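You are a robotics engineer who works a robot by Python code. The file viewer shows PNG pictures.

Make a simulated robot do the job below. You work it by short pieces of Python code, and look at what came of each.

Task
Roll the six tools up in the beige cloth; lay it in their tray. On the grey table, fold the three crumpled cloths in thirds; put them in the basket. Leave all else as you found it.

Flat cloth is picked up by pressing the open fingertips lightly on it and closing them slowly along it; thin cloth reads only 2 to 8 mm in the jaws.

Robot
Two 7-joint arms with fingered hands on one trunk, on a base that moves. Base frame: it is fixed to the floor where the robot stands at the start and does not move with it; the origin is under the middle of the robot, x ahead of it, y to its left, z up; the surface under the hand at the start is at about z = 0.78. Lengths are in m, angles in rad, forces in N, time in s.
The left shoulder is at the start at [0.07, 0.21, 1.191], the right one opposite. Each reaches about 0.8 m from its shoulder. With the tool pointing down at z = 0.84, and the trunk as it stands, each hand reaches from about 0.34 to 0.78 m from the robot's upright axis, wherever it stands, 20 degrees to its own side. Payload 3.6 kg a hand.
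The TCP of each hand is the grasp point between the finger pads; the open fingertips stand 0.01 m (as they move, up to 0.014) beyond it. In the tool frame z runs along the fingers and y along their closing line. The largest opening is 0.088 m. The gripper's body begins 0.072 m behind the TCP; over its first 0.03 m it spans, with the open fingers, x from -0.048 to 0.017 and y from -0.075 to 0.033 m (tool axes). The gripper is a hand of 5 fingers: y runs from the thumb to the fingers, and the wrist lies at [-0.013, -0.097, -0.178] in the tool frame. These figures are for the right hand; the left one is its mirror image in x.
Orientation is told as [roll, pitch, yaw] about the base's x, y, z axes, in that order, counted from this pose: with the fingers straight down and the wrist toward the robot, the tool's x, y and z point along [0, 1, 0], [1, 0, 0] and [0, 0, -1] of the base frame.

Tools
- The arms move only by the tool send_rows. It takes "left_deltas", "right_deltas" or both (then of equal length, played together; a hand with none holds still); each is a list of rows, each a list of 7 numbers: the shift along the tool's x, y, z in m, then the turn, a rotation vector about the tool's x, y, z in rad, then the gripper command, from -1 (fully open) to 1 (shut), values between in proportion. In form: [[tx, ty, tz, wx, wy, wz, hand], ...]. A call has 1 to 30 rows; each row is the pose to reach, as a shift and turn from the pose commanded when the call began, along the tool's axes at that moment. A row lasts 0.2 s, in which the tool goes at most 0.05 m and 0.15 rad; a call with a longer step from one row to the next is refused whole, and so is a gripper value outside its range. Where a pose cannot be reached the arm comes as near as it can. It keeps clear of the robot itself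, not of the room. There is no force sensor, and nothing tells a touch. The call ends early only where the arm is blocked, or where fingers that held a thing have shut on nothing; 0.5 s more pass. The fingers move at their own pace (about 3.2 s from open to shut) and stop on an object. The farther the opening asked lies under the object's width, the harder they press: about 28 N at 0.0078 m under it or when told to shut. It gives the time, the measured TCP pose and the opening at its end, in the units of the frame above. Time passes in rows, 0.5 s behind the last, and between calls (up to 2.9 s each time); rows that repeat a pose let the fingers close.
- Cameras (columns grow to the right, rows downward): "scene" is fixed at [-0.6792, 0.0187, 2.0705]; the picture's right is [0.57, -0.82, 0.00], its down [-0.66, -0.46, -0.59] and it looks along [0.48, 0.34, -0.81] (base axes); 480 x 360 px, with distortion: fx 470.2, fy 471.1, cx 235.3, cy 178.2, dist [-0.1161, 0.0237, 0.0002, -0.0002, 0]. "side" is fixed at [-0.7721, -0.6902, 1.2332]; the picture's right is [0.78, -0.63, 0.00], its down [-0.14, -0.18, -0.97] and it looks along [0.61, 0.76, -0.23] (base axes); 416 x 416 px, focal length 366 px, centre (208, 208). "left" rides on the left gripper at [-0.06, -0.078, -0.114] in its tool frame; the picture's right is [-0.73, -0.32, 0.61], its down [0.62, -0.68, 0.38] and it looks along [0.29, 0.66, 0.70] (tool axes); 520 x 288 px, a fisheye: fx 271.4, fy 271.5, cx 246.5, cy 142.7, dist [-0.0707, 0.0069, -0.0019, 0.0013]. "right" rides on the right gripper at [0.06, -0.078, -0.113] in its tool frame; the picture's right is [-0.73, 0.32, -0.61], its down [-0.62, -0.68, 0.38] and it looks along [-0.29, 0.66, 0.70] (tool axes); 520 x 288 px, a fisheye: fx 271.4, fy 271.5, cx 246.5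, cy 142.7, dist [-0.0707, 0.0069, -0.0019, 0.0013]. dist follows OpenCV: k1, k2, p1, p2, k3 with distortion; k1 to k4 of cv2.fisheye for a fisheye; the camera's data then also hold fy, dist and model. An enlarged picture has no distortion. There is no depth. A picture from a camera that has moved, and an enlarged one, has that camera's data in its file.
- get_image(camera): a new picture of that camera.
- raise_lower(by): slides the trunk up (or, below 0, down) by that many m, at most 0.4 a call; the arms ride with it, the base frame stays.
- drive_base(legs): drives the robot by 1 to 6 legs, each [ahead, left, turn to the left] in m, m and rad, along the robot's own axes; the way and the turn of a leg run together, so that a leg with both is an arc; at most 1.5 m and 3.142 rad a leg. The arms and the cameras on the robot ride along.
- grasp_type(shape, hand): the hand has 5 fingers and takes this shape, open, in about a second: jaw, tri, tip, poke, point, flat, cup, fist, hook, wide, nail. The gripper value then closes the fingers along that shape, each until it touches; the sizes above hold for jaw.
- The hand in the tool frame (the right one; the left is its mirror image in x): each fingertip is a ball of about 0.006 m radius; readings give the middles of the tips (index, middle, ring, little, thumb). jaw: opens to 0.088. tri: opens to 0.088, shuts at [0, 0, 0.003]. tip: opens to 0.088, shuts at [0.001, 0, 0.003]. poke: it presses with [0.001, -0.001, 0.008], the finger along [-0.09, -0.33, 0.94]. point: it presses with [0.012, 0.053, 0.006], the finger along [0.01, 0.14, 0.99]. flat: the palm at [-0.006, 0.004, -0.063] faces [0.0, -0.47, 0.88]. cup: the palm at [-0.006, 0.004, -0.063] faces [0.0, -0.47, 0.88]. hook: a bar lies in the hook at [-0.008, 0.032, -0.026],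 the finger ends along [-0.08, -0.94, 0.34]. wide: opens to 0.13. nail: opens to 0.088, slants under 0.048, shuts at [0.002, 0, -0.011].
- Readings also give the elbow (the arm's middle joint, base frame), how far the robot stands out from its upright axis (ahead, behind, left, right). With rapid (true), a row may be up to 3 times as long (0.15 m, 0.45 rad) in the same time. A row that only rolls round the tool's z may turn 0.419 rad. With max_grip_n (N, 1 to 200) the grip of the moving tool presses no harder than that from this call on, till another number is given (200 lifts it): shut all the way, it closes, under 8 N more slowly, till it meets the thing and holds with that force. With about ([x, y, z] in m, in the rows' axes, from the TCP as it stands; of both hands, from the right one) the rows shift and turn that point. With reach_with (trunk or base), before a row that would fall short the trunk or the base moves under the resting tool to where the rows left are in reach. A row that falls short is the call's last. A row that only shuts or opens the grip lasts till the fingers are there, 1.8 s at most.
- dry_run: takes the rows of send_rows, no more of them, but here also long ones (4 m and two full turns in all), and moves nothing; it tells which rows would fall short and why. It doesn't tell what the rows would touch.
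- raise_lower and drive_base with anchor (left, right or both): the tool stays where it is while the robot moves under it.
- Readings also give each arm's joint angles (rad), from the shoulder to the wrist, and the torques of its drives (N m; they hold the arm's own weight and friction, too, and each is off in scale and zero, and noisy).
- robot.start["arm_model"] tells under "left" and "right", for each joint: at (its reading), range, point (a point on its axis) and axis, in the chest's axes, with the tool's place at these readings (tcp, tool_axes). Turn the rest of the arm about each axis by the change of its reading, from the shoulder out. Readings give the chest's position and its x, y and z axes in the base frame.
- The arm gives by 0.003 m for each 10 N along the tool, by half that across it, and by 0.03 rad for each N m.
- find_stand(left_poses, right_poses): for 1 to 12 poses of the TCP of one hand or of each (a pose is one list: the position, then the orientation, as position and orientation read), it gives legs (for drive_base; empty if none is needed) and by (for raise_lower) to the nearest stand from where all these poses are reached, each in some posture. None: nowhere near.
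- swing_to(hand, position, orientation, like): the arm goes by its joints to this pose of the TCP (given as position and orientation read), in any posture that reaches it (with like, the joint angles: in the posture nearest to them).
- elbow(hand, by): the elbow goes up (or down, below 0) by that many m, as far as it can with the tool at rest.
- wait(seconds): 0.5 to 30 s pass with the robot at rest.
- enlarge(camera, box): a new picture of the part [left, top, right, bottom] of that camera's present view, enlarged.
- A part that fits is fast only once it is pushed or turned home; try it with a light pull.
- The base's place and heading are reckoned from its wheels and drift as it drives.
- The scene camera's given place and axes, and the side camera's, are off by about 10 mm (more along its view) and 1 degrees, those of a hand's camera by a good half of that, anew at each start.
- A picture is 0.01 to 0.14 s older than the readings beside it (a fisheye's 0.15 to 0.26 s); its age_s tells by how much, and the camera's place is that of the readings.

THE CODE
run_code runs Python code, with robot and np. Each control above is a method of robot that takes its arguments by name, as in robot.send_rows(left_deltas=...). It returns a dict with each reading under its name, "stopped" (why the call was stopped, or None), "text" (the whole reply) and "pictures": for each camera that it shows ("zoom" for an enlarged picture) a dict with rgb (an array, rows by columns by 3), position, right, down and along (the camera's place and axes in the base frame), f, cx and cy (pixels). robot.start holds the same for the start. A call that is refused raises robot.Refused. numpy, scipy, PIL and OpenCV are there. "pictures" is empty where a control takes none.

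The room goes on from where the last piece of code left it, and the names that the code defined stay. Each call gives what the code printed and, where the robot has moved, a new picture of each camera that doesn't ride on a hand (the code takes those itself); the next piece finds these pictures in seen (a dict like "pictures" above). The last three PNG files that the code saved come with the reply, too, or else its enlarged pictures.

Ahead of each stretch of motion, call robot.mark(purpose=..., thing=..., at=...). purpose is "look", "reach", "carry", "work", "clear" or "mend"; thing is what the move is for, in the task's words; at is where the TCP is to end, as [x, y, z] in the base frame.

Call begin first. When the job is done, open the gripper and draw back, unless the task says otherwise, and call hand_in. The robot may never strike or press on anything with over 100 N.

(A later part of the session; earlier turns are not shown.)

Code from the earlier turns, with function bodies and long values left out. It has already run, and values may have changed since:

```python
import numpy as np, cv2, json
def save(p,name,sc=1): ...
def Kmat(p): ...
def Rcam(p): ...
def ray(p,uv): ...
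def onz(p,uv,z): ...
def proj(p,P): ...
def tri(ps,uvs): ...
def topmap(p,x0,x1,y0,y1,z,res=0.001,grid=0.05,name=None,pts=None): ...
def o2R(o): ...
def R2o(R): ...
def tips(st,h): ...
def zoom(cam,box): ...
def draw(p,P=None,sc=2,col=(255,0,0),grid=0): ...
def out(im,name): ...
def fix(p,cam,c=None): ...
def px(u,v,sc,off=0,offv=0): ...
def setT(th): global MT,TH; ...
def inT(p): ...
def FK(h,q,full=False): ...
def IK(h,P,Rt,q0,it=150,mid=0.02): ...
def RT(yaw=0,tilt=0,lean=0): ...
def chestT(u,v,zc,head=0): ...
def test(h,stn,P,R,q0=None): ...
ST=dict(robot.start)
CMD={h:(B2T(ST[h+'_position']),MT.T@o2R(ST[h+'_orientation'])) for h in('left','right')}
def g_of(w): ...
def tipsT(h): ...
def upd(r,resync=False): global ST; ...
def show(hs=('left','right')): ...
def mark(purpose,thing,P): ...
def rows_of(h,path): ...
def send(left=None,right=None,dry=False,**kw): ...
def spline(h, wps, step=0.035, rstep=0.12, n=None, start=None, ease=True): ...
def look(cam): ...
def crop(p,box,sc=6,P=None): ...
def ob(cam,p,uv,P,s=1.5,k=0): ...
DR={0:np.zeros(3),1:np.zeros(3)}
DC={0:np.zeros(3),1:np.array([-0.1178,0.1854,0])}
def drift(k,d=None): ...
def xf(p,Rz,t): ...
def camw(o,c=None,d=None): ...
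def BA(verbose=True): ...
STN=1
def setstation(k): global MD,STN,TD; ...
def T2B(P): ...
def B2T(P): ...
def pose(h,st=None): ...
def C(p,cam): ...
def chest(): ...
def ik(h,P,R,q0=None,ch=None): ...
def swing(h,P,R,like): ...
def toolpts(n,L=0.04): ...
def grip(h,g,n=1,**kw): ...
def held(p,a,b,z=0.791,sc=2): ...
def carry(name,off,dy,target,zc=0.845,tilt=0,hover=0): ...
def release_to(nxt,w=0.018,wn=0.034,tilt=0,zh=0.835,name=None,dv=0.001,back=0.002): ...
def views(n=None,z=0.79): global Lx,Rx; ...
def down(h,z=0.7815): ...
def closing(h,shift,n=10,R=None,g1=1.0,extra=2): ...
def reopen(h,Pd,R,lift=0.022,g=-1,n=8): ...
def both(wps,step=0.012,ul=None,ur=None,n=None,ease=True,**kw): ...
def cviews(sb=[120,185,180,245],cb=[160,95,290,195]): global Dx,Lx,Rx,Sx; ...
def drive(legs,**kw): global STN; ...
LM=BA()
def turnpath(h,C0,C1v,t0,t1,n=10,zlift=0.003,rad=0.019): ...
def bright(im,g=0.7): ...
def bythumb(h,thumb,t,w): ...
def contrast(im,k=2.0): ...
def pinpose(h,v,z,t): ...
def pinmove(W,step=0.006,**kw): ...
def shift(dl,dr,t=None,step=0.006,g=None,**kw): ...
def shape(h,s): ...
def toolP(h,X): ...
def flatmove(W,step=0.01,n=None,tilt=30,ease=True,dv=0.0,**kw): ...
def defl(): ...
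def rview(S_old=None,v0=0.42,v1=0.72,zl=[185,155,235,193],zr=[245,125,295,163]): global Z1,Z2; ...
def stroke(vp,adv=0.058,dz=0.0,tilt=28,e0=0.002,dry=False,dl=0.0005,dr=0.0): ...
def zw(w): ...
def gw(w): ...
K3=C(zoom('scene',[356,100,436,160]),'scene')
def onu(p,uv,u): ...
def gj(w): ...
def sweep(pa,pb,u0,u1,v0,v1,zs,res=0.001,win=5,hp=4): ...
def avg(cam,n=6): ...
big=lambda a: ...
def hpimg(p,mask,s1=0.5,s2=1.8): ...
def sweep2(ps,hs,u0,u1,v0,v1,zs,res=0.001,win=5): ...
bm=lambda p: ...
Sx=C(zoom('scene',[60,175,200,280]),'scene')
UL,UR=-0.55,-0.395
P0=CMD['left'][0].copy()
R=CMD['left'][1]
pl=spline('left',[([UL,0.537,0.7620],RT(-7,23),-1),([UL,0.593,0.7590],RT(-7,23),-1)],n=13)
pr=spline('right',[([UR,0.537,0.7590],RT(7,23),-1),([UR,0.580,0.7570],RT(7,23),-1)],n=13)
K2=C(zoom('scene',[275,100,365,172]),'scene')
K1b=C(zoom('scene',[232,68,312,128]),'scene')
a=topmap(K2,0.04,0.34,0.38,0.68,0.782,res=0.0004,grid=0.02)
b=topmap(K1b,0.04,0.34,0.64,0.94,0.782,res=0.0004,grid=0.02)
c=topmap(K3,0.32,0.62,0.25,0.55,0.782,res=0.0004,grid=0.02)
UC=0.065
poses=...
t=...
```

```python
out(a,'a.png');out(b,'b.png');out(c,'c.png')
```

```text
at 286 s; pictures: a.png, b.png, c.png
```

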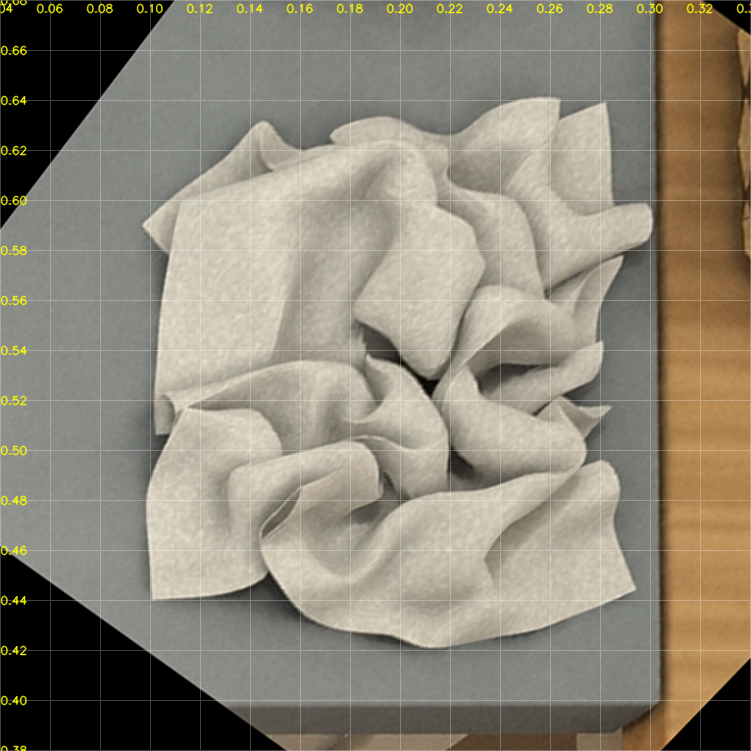

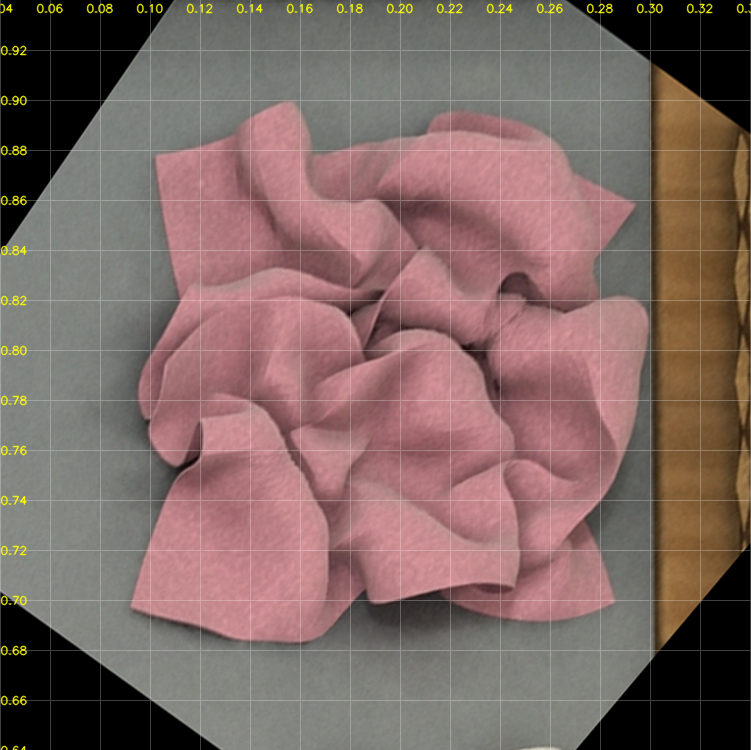

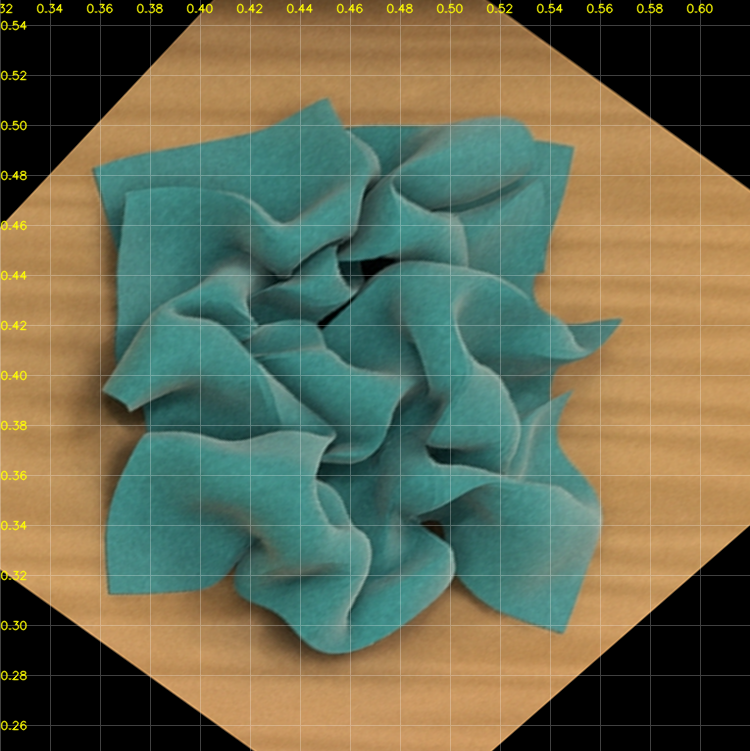

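```python
mark('clear','beige cloth roll with the six tools',[-0.385,0.55,0.88])
cl,cr=CMD['left'][0],CMD['right'][0]
pl=spline('left',[(cl+[0,0,0.025],RT(-7,23),-1),([-0.50,0.575,0.84],RT(-7,14),-1),([-0.385,0.55,0.875],RT(-7,0),-1)],step=0.022)
pr=spline('right',[(cr+[0,0,0.025],RT(7,23),-1),([-0.343,0.565,0.84],RT(7,14),-1),([-0.225,0.545,0.875],RT(7,0),-1)],n=len(pl))
t=send(pl,pr,dry=True);print(len(pl),t[:200])
if t.startswith('every'):
    r=send(pl,pr)
    shape('left','jaw');shape('right','jaw')
    mark('reach','white cloth',[0.115,0.436,0.80])
    r=drive([[-0.108,-0.495,0]])
show()
Lx,Rx=look('left'),look('right')
out(np.vstack([draw(Lx),draw(Rx)]),'a.png')
Sx=C(zoom('scene',[65,160,215,290]),'scene');Dx=C(zoom('side',[25,200,155,275]),'side')
out(topmap(Sx,-0.70,-0.25,0.42,0.74,0.80,res=0.0004,grid=0.02),'b.png');out(draw(Dx,None,3),'c.png')
```

```text
14 every row is in reach
left fingertips at the last pose, as now bent (base frame): [[-0.137, 0.719, 0.897], [-0.151, 0.734, 0.892], [-0.17, 0.736, 0.896], [-0.196, 0.727, 0.907], [-0.13, 0.679, 0.916]]
left [0.1295 0.4472 0.8754] err mm [-0. -0. -0.] deg [ 0. -0.  0.] w 0.0833 q [1.115, 0.241, -1.422, 1.553, 0.522, -1.335, 1.213] tq [10.66, -0.01, 3.69, 2.45, -0.32, 0.26, -0.12] elb [-0.17  0.24  1.06]
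right [0.2898 0.4395 0.8741] err mm [-0. -0. -0.] deg [-0.  0. -0.] w 0.0825 q [0.572, 0.719, -0.684, 1.864, 0.552, -1.288, 0.627] tq [8.19, 2.36, 2.94, 5.2, -0.31, 0.29, -0.03] elb [0.49 0.11 1.  ]
t 295.3 chest [ 0.089 -0.104  1.19 ] stopped None
at 295 s; pictures: scene, side, a.png, b.png, c.png
```

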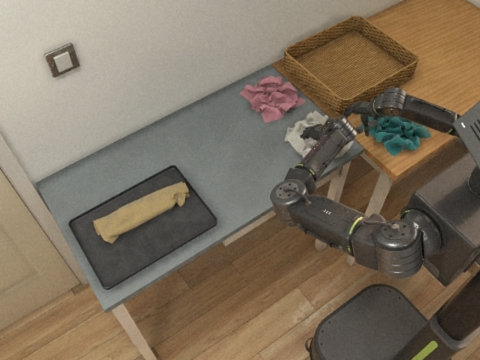

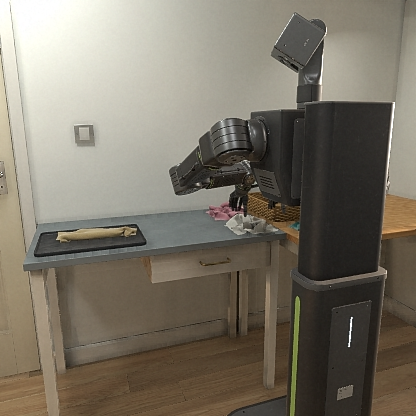

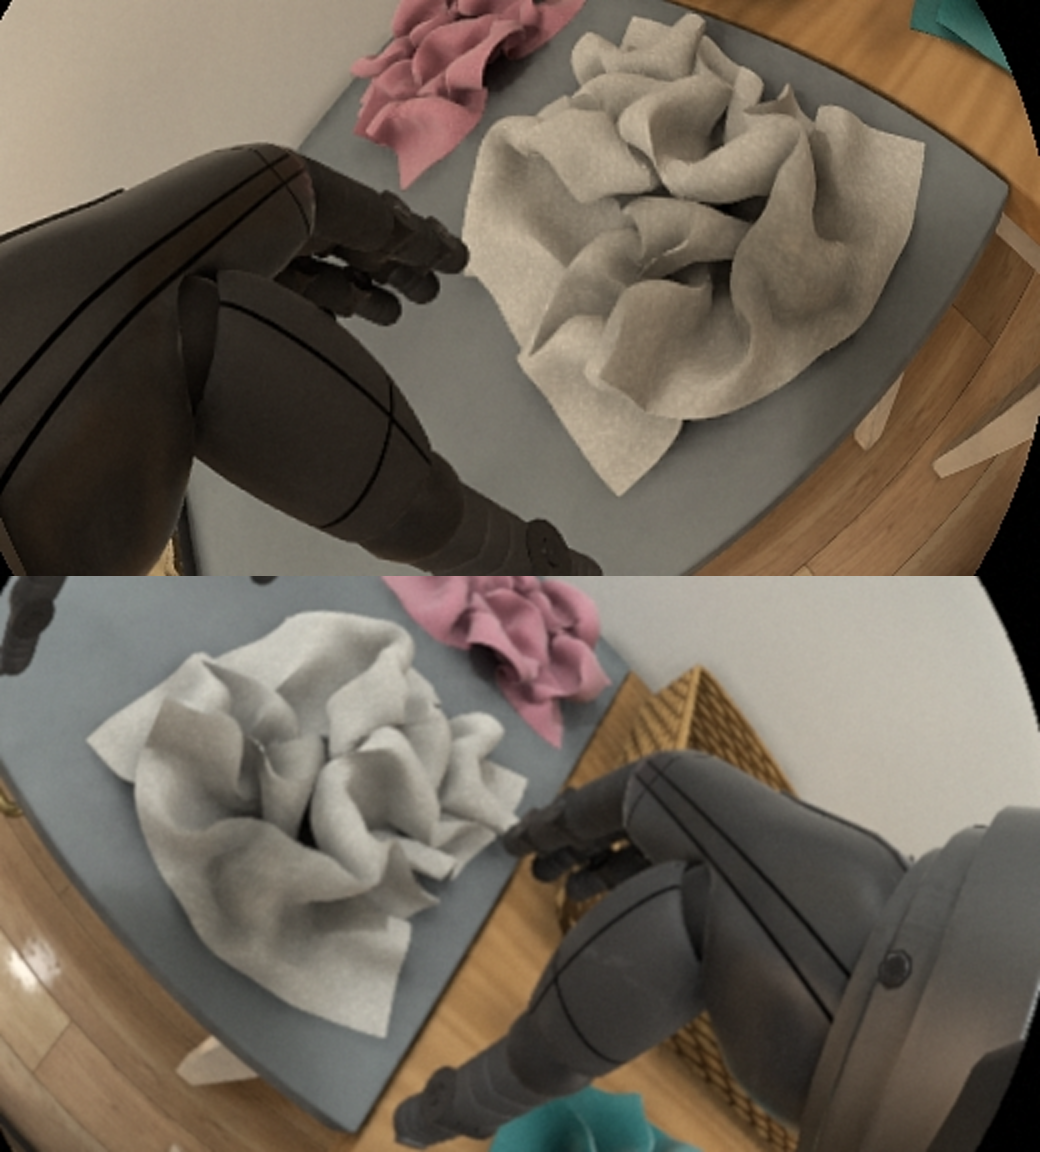

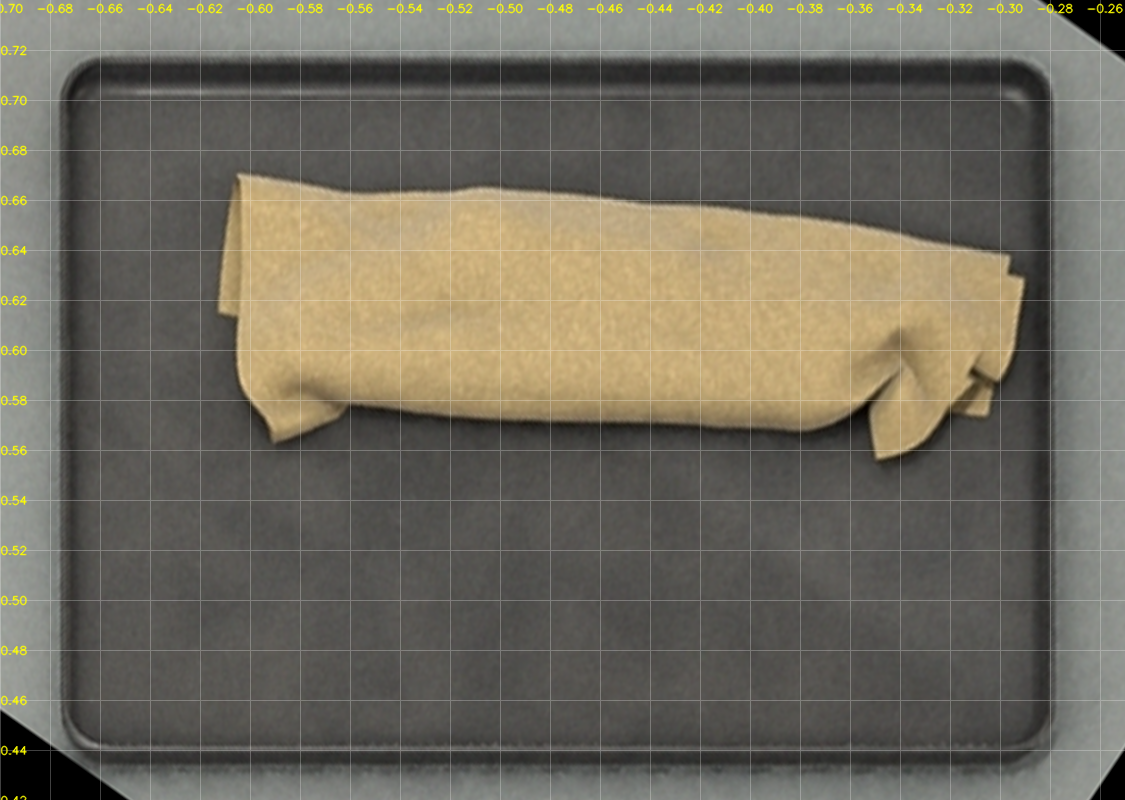

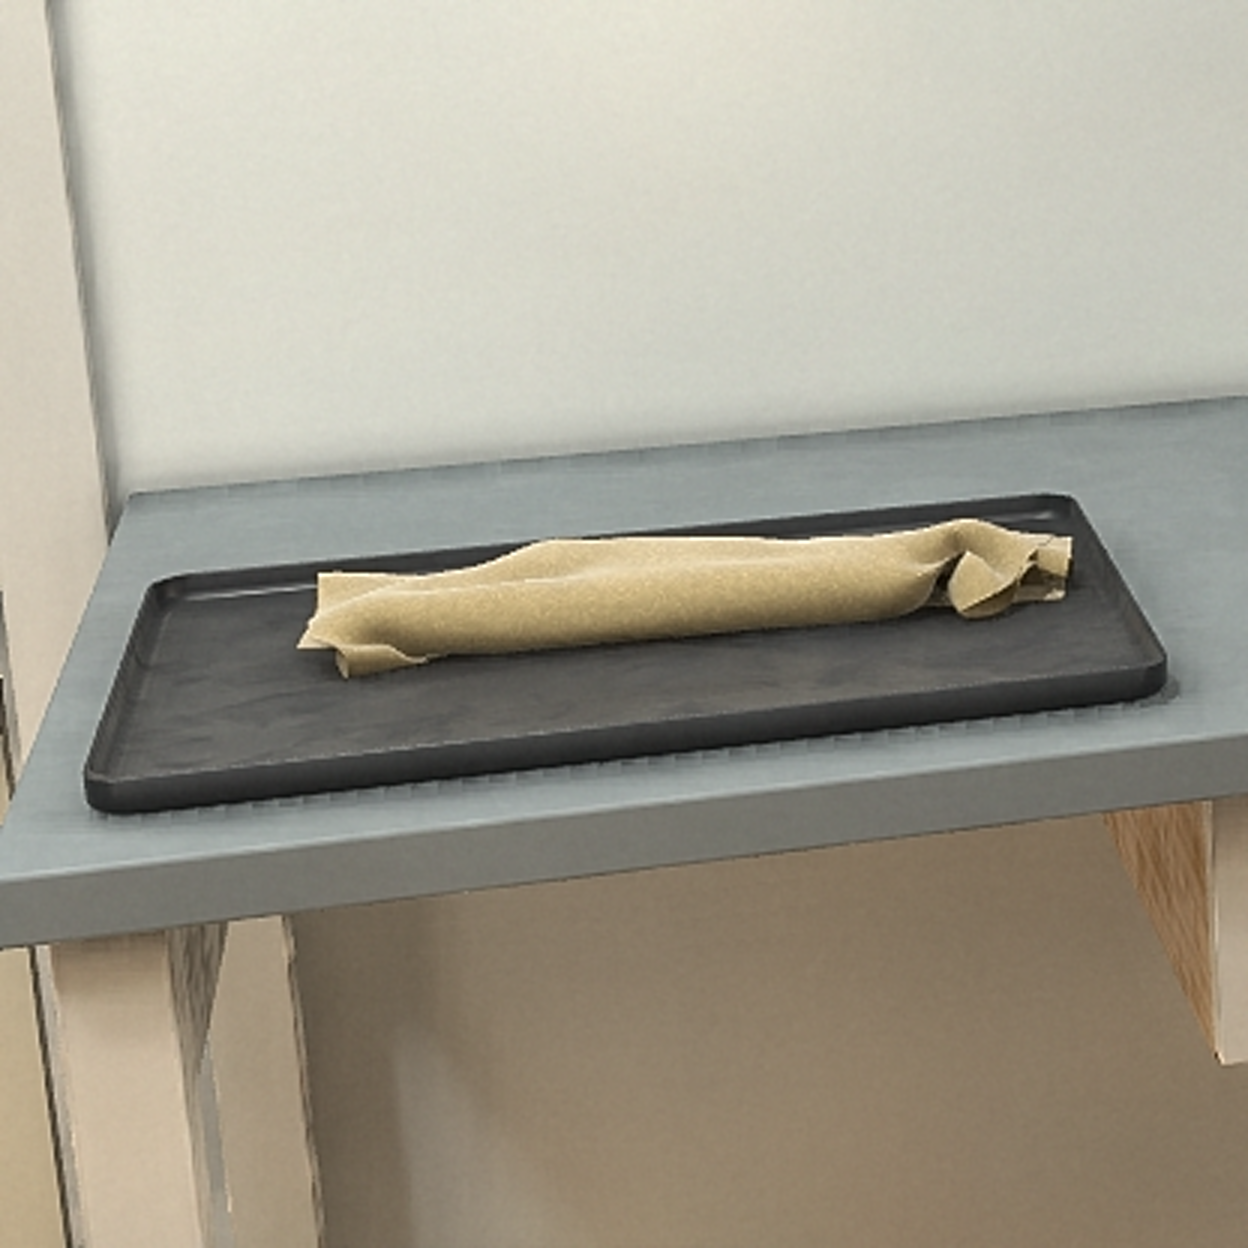

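```python
print({k:(np.array(v)@MT).round(4).tolist() for k,v in LM.items()})
print(DR,DC,STN)
L=lambda x,y,z=0.7815:onz(Lx,px(x,y,2),z).round(4);Rr=lambda x,y,z=0.7815:onz(Rx,px(x,y-576,2),z).round(4)
print('g1',L(619,495),Rr(87,741),tri([Lx,Rx],[px(619,495,2),px(87,165,2)]))
print('gNR',L(924,143),Rr(386,1037),tri([Lx,Rx],[px(924,143,2),px(386,461,2)]))
print('gFR',L(632,16),Rr(527,779),tri([Lx,Rx],[px(632,16,2),px(527,203,2)]))
print('pink1',L(404,190),'pinkNR',Rr(559,746))
```

```text
{'bFL': [-0.2569, 0.8325, 0.781], 'bFR': [0.0658, 0.8331, 0.7808], 'bNL': [-0.263, 0.4548, 0.7807], 'bNR': [0.0575, 0.4492, 0.7809], 'bNR2': [0.0561, 0.4531, 0.7808], 'bluR': [-0.3133, 0.5105, 0.7912], 'g1': [0.1016, 0.441, 0.7798], 'g2': [0.0967, 0.5902, 0.7811], 'grL': [-0.6507, 0.6897, 0.793], 'grR': [-0.5003, 0.6935, 0.7915], 'hem': [0.0548, 0.5693, 0.7813], 'pink1': [0.0935, 0.6993, 0.7799], 'pink2': [0.1048, 0.8828, 0.7792], 'puL': [-0.6527, 0.5875, 0.7905], 'puR': [-0.4876, 0.5883, 0.7901], 'redR': [-0.3089, 0.5939, 0.7914], 't1': [0.5553, 0.4942, 0.7753], 't2': [0.5466, 0.4101, 0.8053], 't3': [0.5462, 0.2984, 0.7806], 't4': [0.3675, 0.3145, 0.7801], 'tNL': [-0.7034, 0.3932, 0.7807], 'y1': [-0.5974, 0.4871, 0.7904], 'y2': [-0.4336, 0.4737, 0.7925]}
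{0: array([0., 0., 0.]), 1: array([ 0.00467808, -0.00229236, -0.02063725]), 2: array([-0.00066483, -0.00352224, -0.01645363]), 3: array([ 0.00104433,  0.00142787, -0.01645363]), 4: array([-0.00334629, -0.00585639, -0.01645363])} {0: array([0., 0., 0.]), 1: array([-0.1178,  0.1854,  0.    ]), 2: array([-0.0969,  0.0372,  0.    ]), 3: array([-0.3986,  0.1386,  0.    ]), 4: array([ 0.0463, -0.1246,  0.    ])} 4
g1 [0.1118 0.4385 0.7815] [0.1131 0.4369 0.7815] (array([0.10994595, 0.4397064 , 0.77616372]), [0.0006, 0.0006])
gNR [0.305  0.4406 0.7815] [0.3046 0.4398 0.7815] (array([0.30466013, 0.44013694, 0.78172904]), [0.0004, 0.0004])
gFR [0.295  0.6416 0.7815] [0.292  0.6375 0.7815] (array([0.29051876, 0.63072172, 0.78790472]), [0.0011, 0.0011])
pink1 [0.1062 0.6978 0.7815] pinkNR [0.2978 0.6956 0.7815]
at 295 s; pictures: none, as the robot has not moved
```

```python
def reg(pairs,rot=True):
    A=np.array([p[0][:2] for p in pairs],float);B=np.array([p[1][:2] for p in pairs],float)
    ca,cb=A.mean(0),B.mean(0);a,b=A-ca,B-cb
    th=np.arctan2((a[:,0]*b[:,1]-a[:,1]*b[:,0]).sum(),(a*b).sum()) if rot else 0.0
    R2=np.array([[np.cos(th),-np.sin(th)],[np.sin(th),np.cos(th)]])
    c=B2T(DC[STN])[:2];d=R2@(c-ca)+cb-c
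    DR[STN]=DR[STN]+np.r_[(MT@np.r_[d,0])[:2],th];setstation(STN)
    print('shift',(cb-ca).round(4),'rot deg',round(np.degrees(th),2),'res mm',((a@R2.T-b)*1e3).round(1).tolist())
reg([(L(619,495),(0.1013,0.4405)),(Rr(87,741),(0.1013,0.4405)),(L(924,143),(0.2945,0.444)),(Rr(386,1037),(0.2945,0.444)),(L(404,190),(0.0935,0.699)),(Rr(559,746),(0.286,0.6995))])
Lx,Rx=avg('left',3),avg('right',3)
out(np.vstack([topmap(Lx,0.06,0.34,0.37,0.52,0.7805,res=0.00025,grid=0.01),topmap(Rx,0.06,0.34,0.37,0.52,0.7805,res=0.00025,grid=0.01)]),'a.png')
show()
```

```text
shift [-0.0112  0.0031] rot deg 0.39 res mm [[-0.1, 0.4], [1.2, -1.2], [-0.2, 0.3], [-0.6, -0.5], [0.3, 1.2], [-0.6, -0.2]]
left [0.1188 0.4498 0.8754] err mm [-0. -0. -0.] deg [-0.  0. -0.] w 0.0833 q [1.115, 0.241, -1.422, 1.553, 0.522, -1.335, 1.213] tq [10.66, -0.01, 3.69, 2.45, -0.32, 0.26, -0.12] elb [-0.18  0.24  1.06]
right [0.2791 0.4431 0.8741] err mm [-0. -0. -0.] deg [-0.  0. -0.] w 0.0825 q [0.572, 0.719, -0.684, 1.864, 0.552, -1.288, 0.627] tq [8.19, 2.36, 2.94, 5.2, -0.31, 0.29, -0.03] elb [0.48 0.12 1.  ]
t 295.3 chest [ 0.082 -0.102  1.19 ] stopped None
at 295 s; pictures: a.png
```

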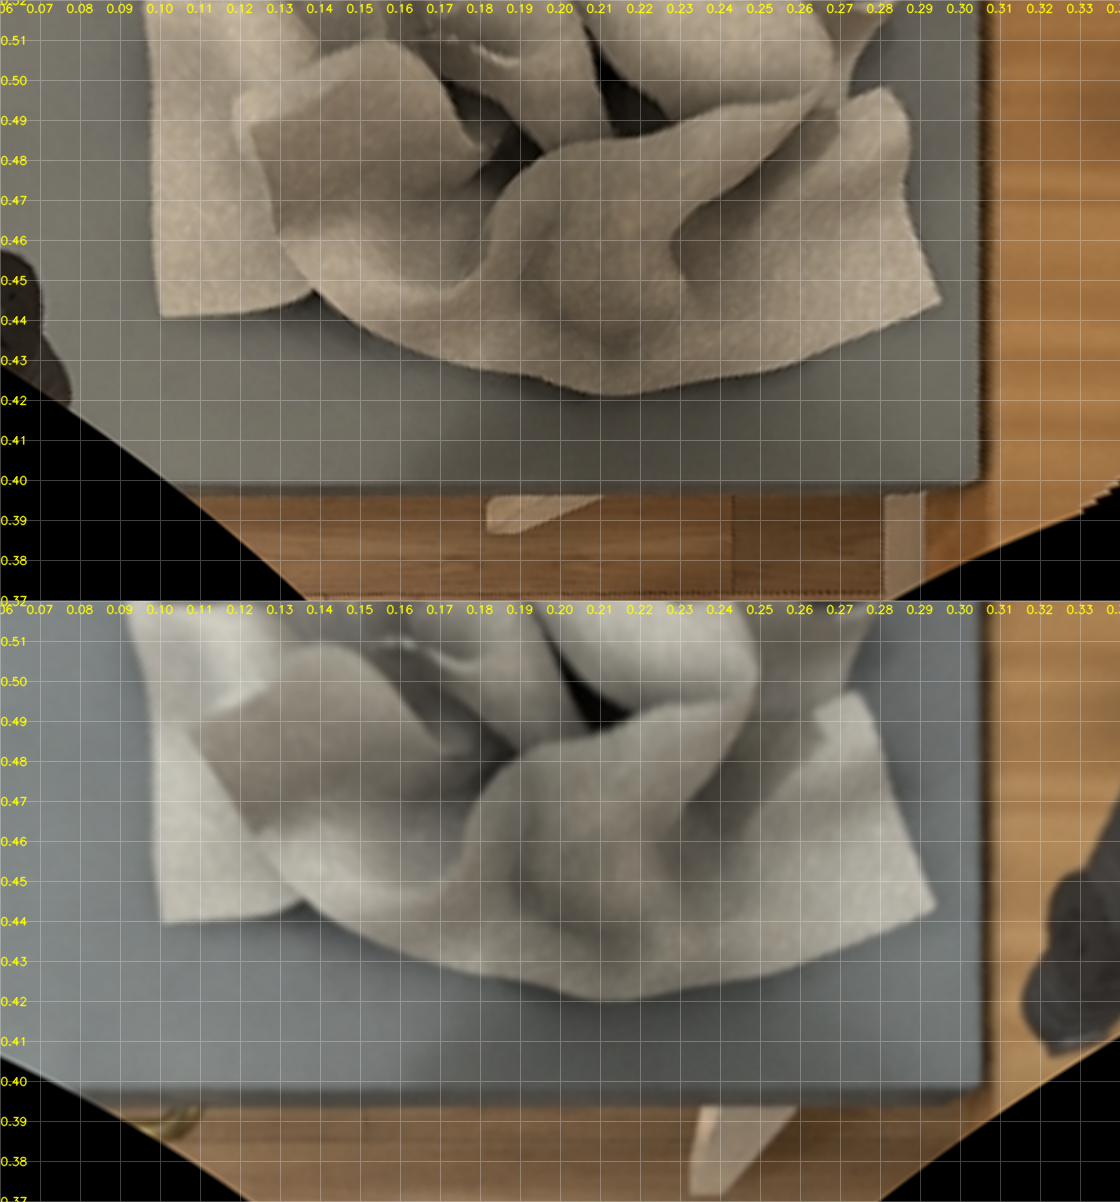

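```python
VE=0.3975;ZT=0.7805
def idx(h): return np.array([0.005 if h=='right' else -0.005,0.0495,0.002])
def byidx(h,X,R): return np.array(X,float)-R@idx(h)
def dragpath(h,A,B,t0,t1,y0,y1,n,zp=0.7858,n0=7):
    R=RT(y0,t0)
    a=spline(h,[(byidx(h,[A[0],A[1],0.812],R),R,-1),(byidx(h,[A[0],A[1],zp],R),R,-1)],n=n0)
    w=np.ones(n);w[0]=w[-1]=0.4;w[1]=w[-2]=0.8;f=np.cumsum(w)/w.sum();b=[]
    for x in f:
        R=RT(y0+(y1-y0)*x,t0+(t1-t0)*x);X=np.r_[np.array(A)+(np.array(B)-A)*x,zp];b.append((byidx(h,X,R),R,-1))
    return a,b
al,bl=dragpath('left',(0.114,0.470),(0.025,0.4035),22,55,-7,-2,14,n0=9)
ar,br=dragpath('right',(0.263,0.469),(0.200,0.4035),22,55,7,2,14,n0=9)
t=send(al+bl,ar+br,dry=True);print(t[:300])
mark('reach','white cloth',al[-1][0])
if t.startswith('every'): r=send(al,ar)
show();print(tipsT('left').round(4),tipsT('right').round(4))
Lx,Rx=look('left'),look('right');out(np.vstack([draw(Lx),draw(Rx)]),'a.png')
```

```text
every row is in reach
left fingertips at the last pose, as now bent (base frame): [[0.166, 0.373, 0.786], [0.153, 0.379, 0.785], [0.139, 0.382, 0.787], [0.122, 0.373, 0.795], [0.14, 0.321, 0.705]]
right fingertips at the last pose, as now bent (base frame): [[0.33, 0.315, 0.786], [0.344, 0.312, 0.78
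left [0.1031 0.4235 0.7702] err mm [-0.2 -0.8  1.1] deg [0.1 0.1 0.2] w 0.0833 q [0.866, 0.302, -1.651, 1.557, -0.211, -1.168, 1.646] tq [7.54, -0.03, 2.42, 2.44, -0.14, 0.07, -0.04] elb [-0.19  0.19  0.99]
right [0.2732 0.423  0.7699] err mm [-0.5 -0.3  0.8] deg [0. 0. 0.] w 0.0825 q [0.138, 0.653, -0.627, 1.792, -0.133, -0.679, 0.895] tq [5.0, 2.65, 1.55, 6.36, -0.32, 0.25, -0.01] elb [0.46 0.03 0.94]
t 297.7 chest [ 0.081 -0.103  1.19 ] stopped None
[[0.1137 0.4701 0.7876]
 [0.0996 0.473  0.7862]
 [0.0856 0.4716 0.7894]
 [0.0724 0.4665 0.8032]
 [0.0977 0.3782 0.7506]] [[0.2627 0.4684 0.7869]
 [0.2756 0.4719 0.7858]
 [0.2905 0.4723 0.789 ]
 [0.3048 0.4667 0.8039]
 [0.2788 0.3773 0.7506]]
at 298 s; pictures: scene, side, a.png
```

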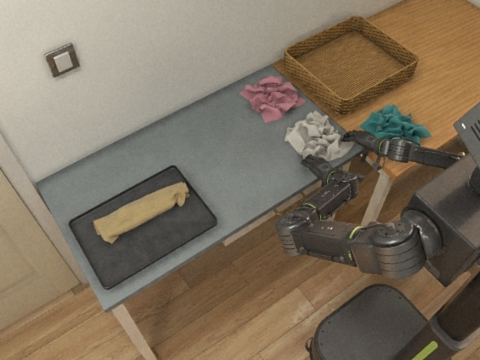

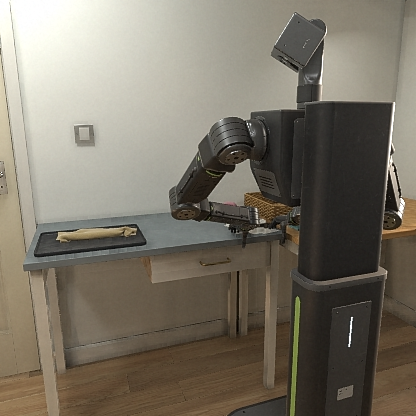

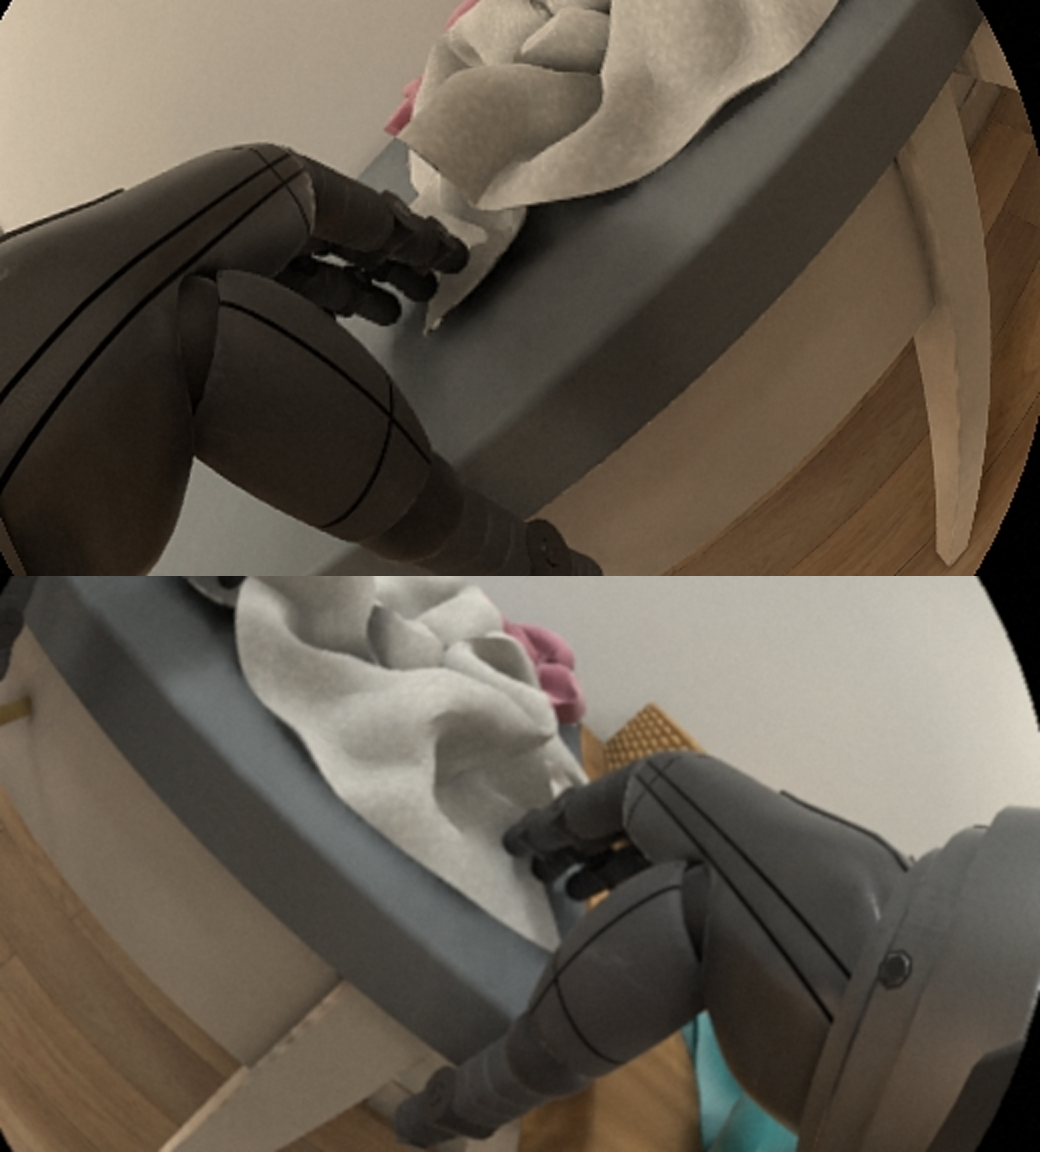

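```python
al,bl=dragpath('left',(0.114,0.470),(0.025,0.4035),22,55,-7,-2,14,zp=0.7851)
ar,br=dragpath('right',(0.263,0.469),(0.200,0.4035),22,55,7,2,14,zp=0.7851)
mark('work','white cloth',bl[-1][0])
r=send(bl,br)
show();print(tipsT('left').round(4),tipsT('right').round(4))
def wviews(sb=[195,185,295,260],cb=[235,105,375,210]):
    global Lx,Rx,Sx,Dx
    Lx,Rx=look('left'),look('right');out(np.vstack([draw(Lx),draw(Rx)]),'a.png')
    Sx=C(zoom('scene',cb),'scene');Dx=C(zoom('side',sb),'side')
    out(draw(Sx,None,2.5),'b.png');out(draw(Dx,None,2.4),'c.png')
wviews()
```

```text
left [0.0192 0.3732 0.7487] err mm [ 0.2 -0.5  3. ] deg [ 0.5 -0.  -0. ] w 0.0851 q [0.433, 0.431, -1.532, 1.449, -1.258, -1.297, 2.084] tq [2.36, 2.62, 0.62, 2.05, 0.7, 0.17, -0.11] elb [-0.23  0.09  0.93]
right [0.2053 0.373  0.7469] err mm [-0.7 -0.6  1.2] deg [ 0.  -0.1  0.2] w 0.0807 q [-0.18, 0.253, -0.511, 1.527, -2.035, -0.592, 2.241] tq [1.87, 0.4, -1.66, 6.1, -0.25, -0.26, 0.0] elb [ 0.35 -0.06  0.89]
t 301.1 chest [ 0.081 -0.104  1.19 ] stopped None
[[ 0.0253  0.4031  0.7868]
 [ 0.0112  0.4036  0.7885]
 [-0.0029  0.4016  0.7899]
 [-0.016   0.3889  0.7977]
 [ 0.0182  0.3459  0.7072]] [[0.1995 0.4026 0.7866]
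 [0.2129 0.4052 0.7854]
 [0.2274 0.4027 0.7885]
 [0.2414 0.3891 0.797 ]
 [0.2065 0.3449 0.7057]]
at 302 s; pictures: scene, side, a.png, b.png, c.png
```

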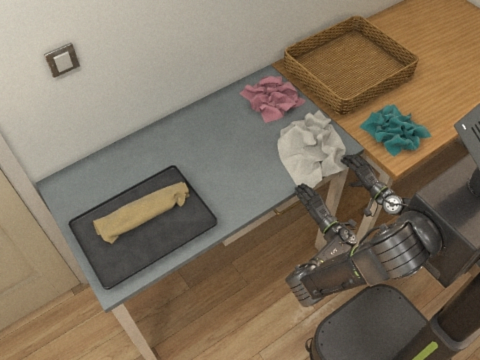

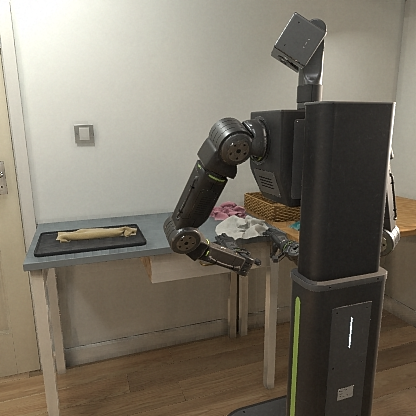

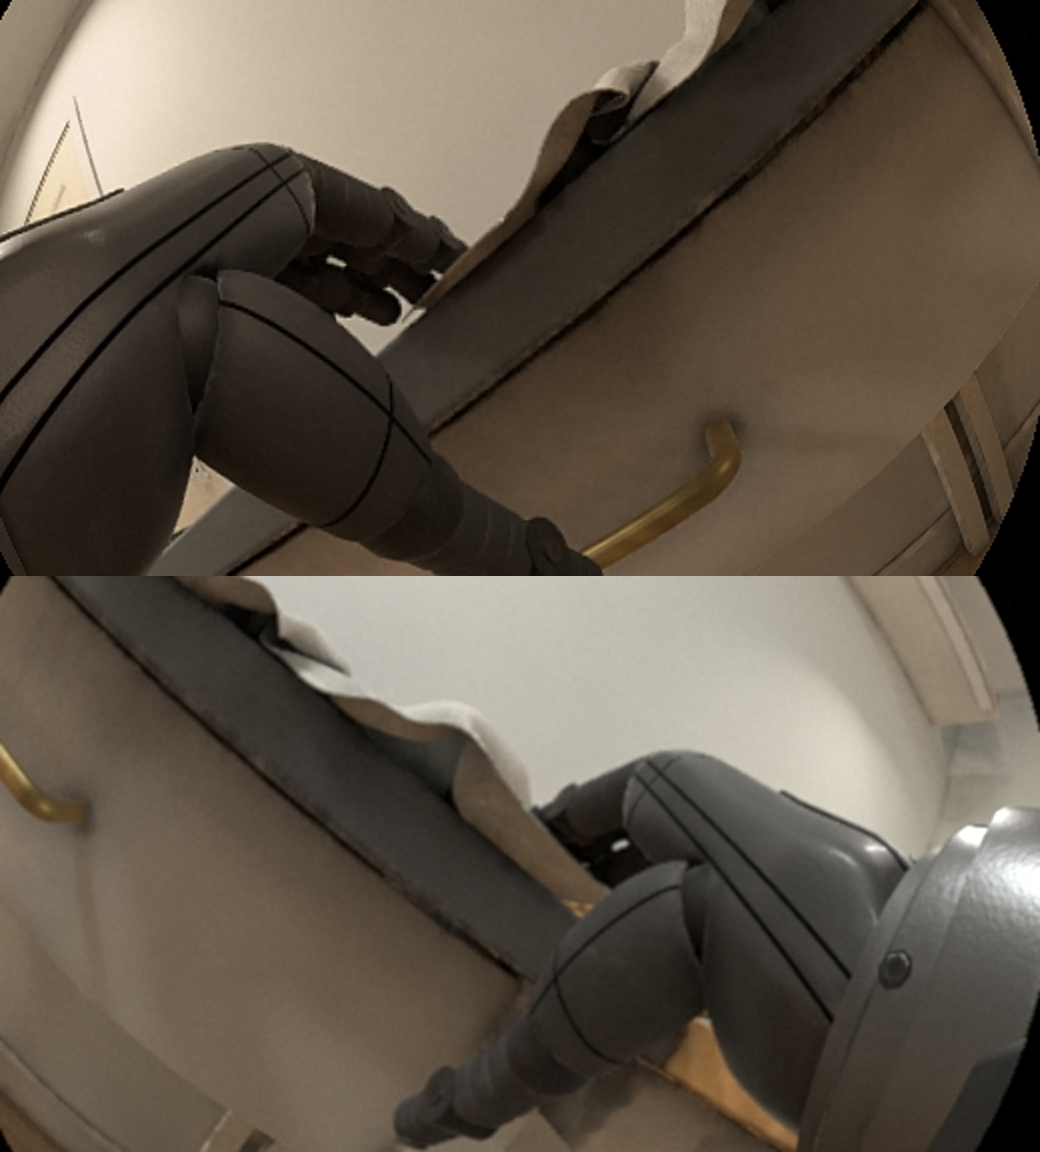

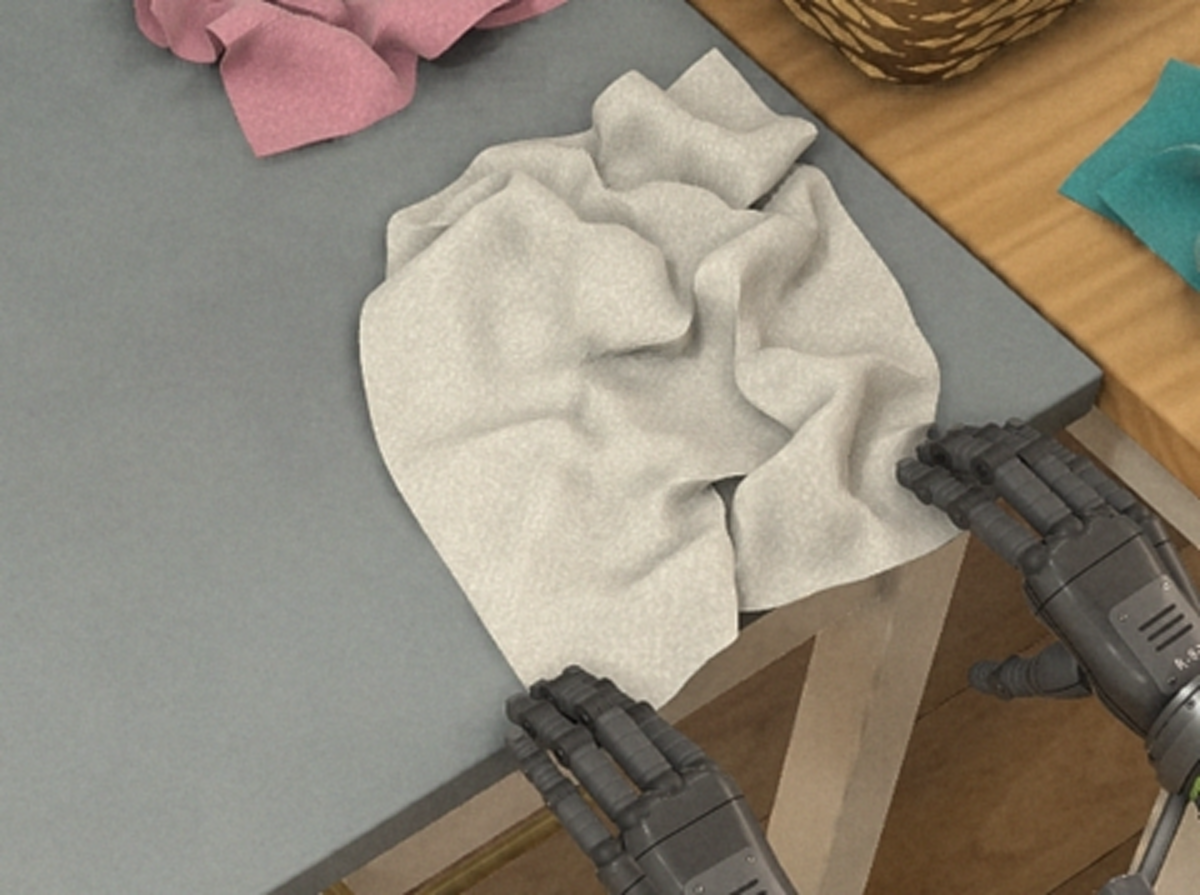

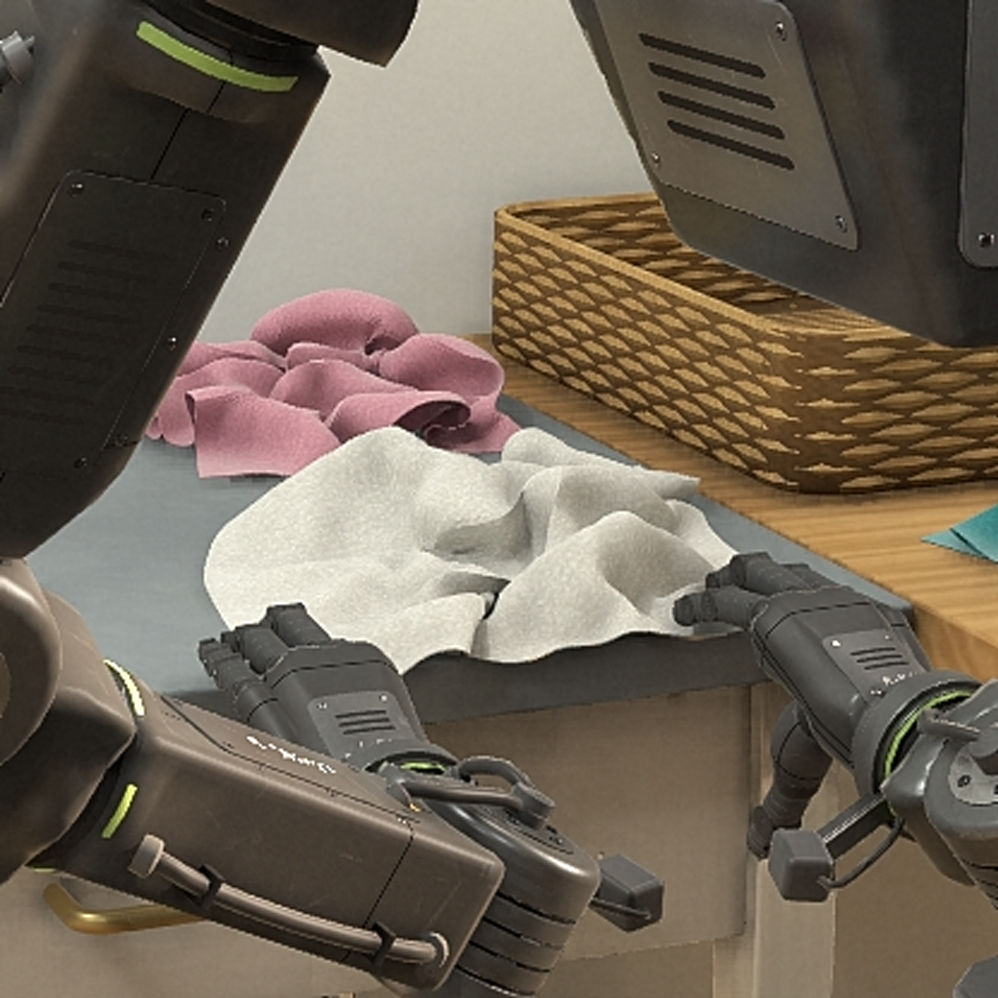

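```python
def onax(p,uv,ax,val):
    d=ray(p,uv)[0];o=np.array(p['position']);return (o+d*(val-o[ax])/d[ax]).round(4)
for u in (0.0,0.006,0.012): print('left corner',onax(Lx,px(415,307,2),0,u))
Zl=C(zoom('left',[170,70,290,190]),'left');Zr=C(zoom('right',[210,70,330,190]),'right')
E=np.array([[u,VE,ZT] for u in np.arange(-0.02,0.28,0.01)])
out(np.hstack([draw(Zl,E,1.6),draw(Zr,E,1.6)]),'a.png')
Sx=C(zoom('scene',[280,145,370,212]),'scene')
out(topmap(Sx,-0.04,0.28,0.34,0.48,0.781,res=0.00025,grid=0.01),'b.png')
```

```text
left corner [0.     0.417  0.7877]
left corner [0.006  0.4028 0.7844]
left corner [0.012  0.3886 0.7811]
at 305 s; pictures: a.png, b.png
```

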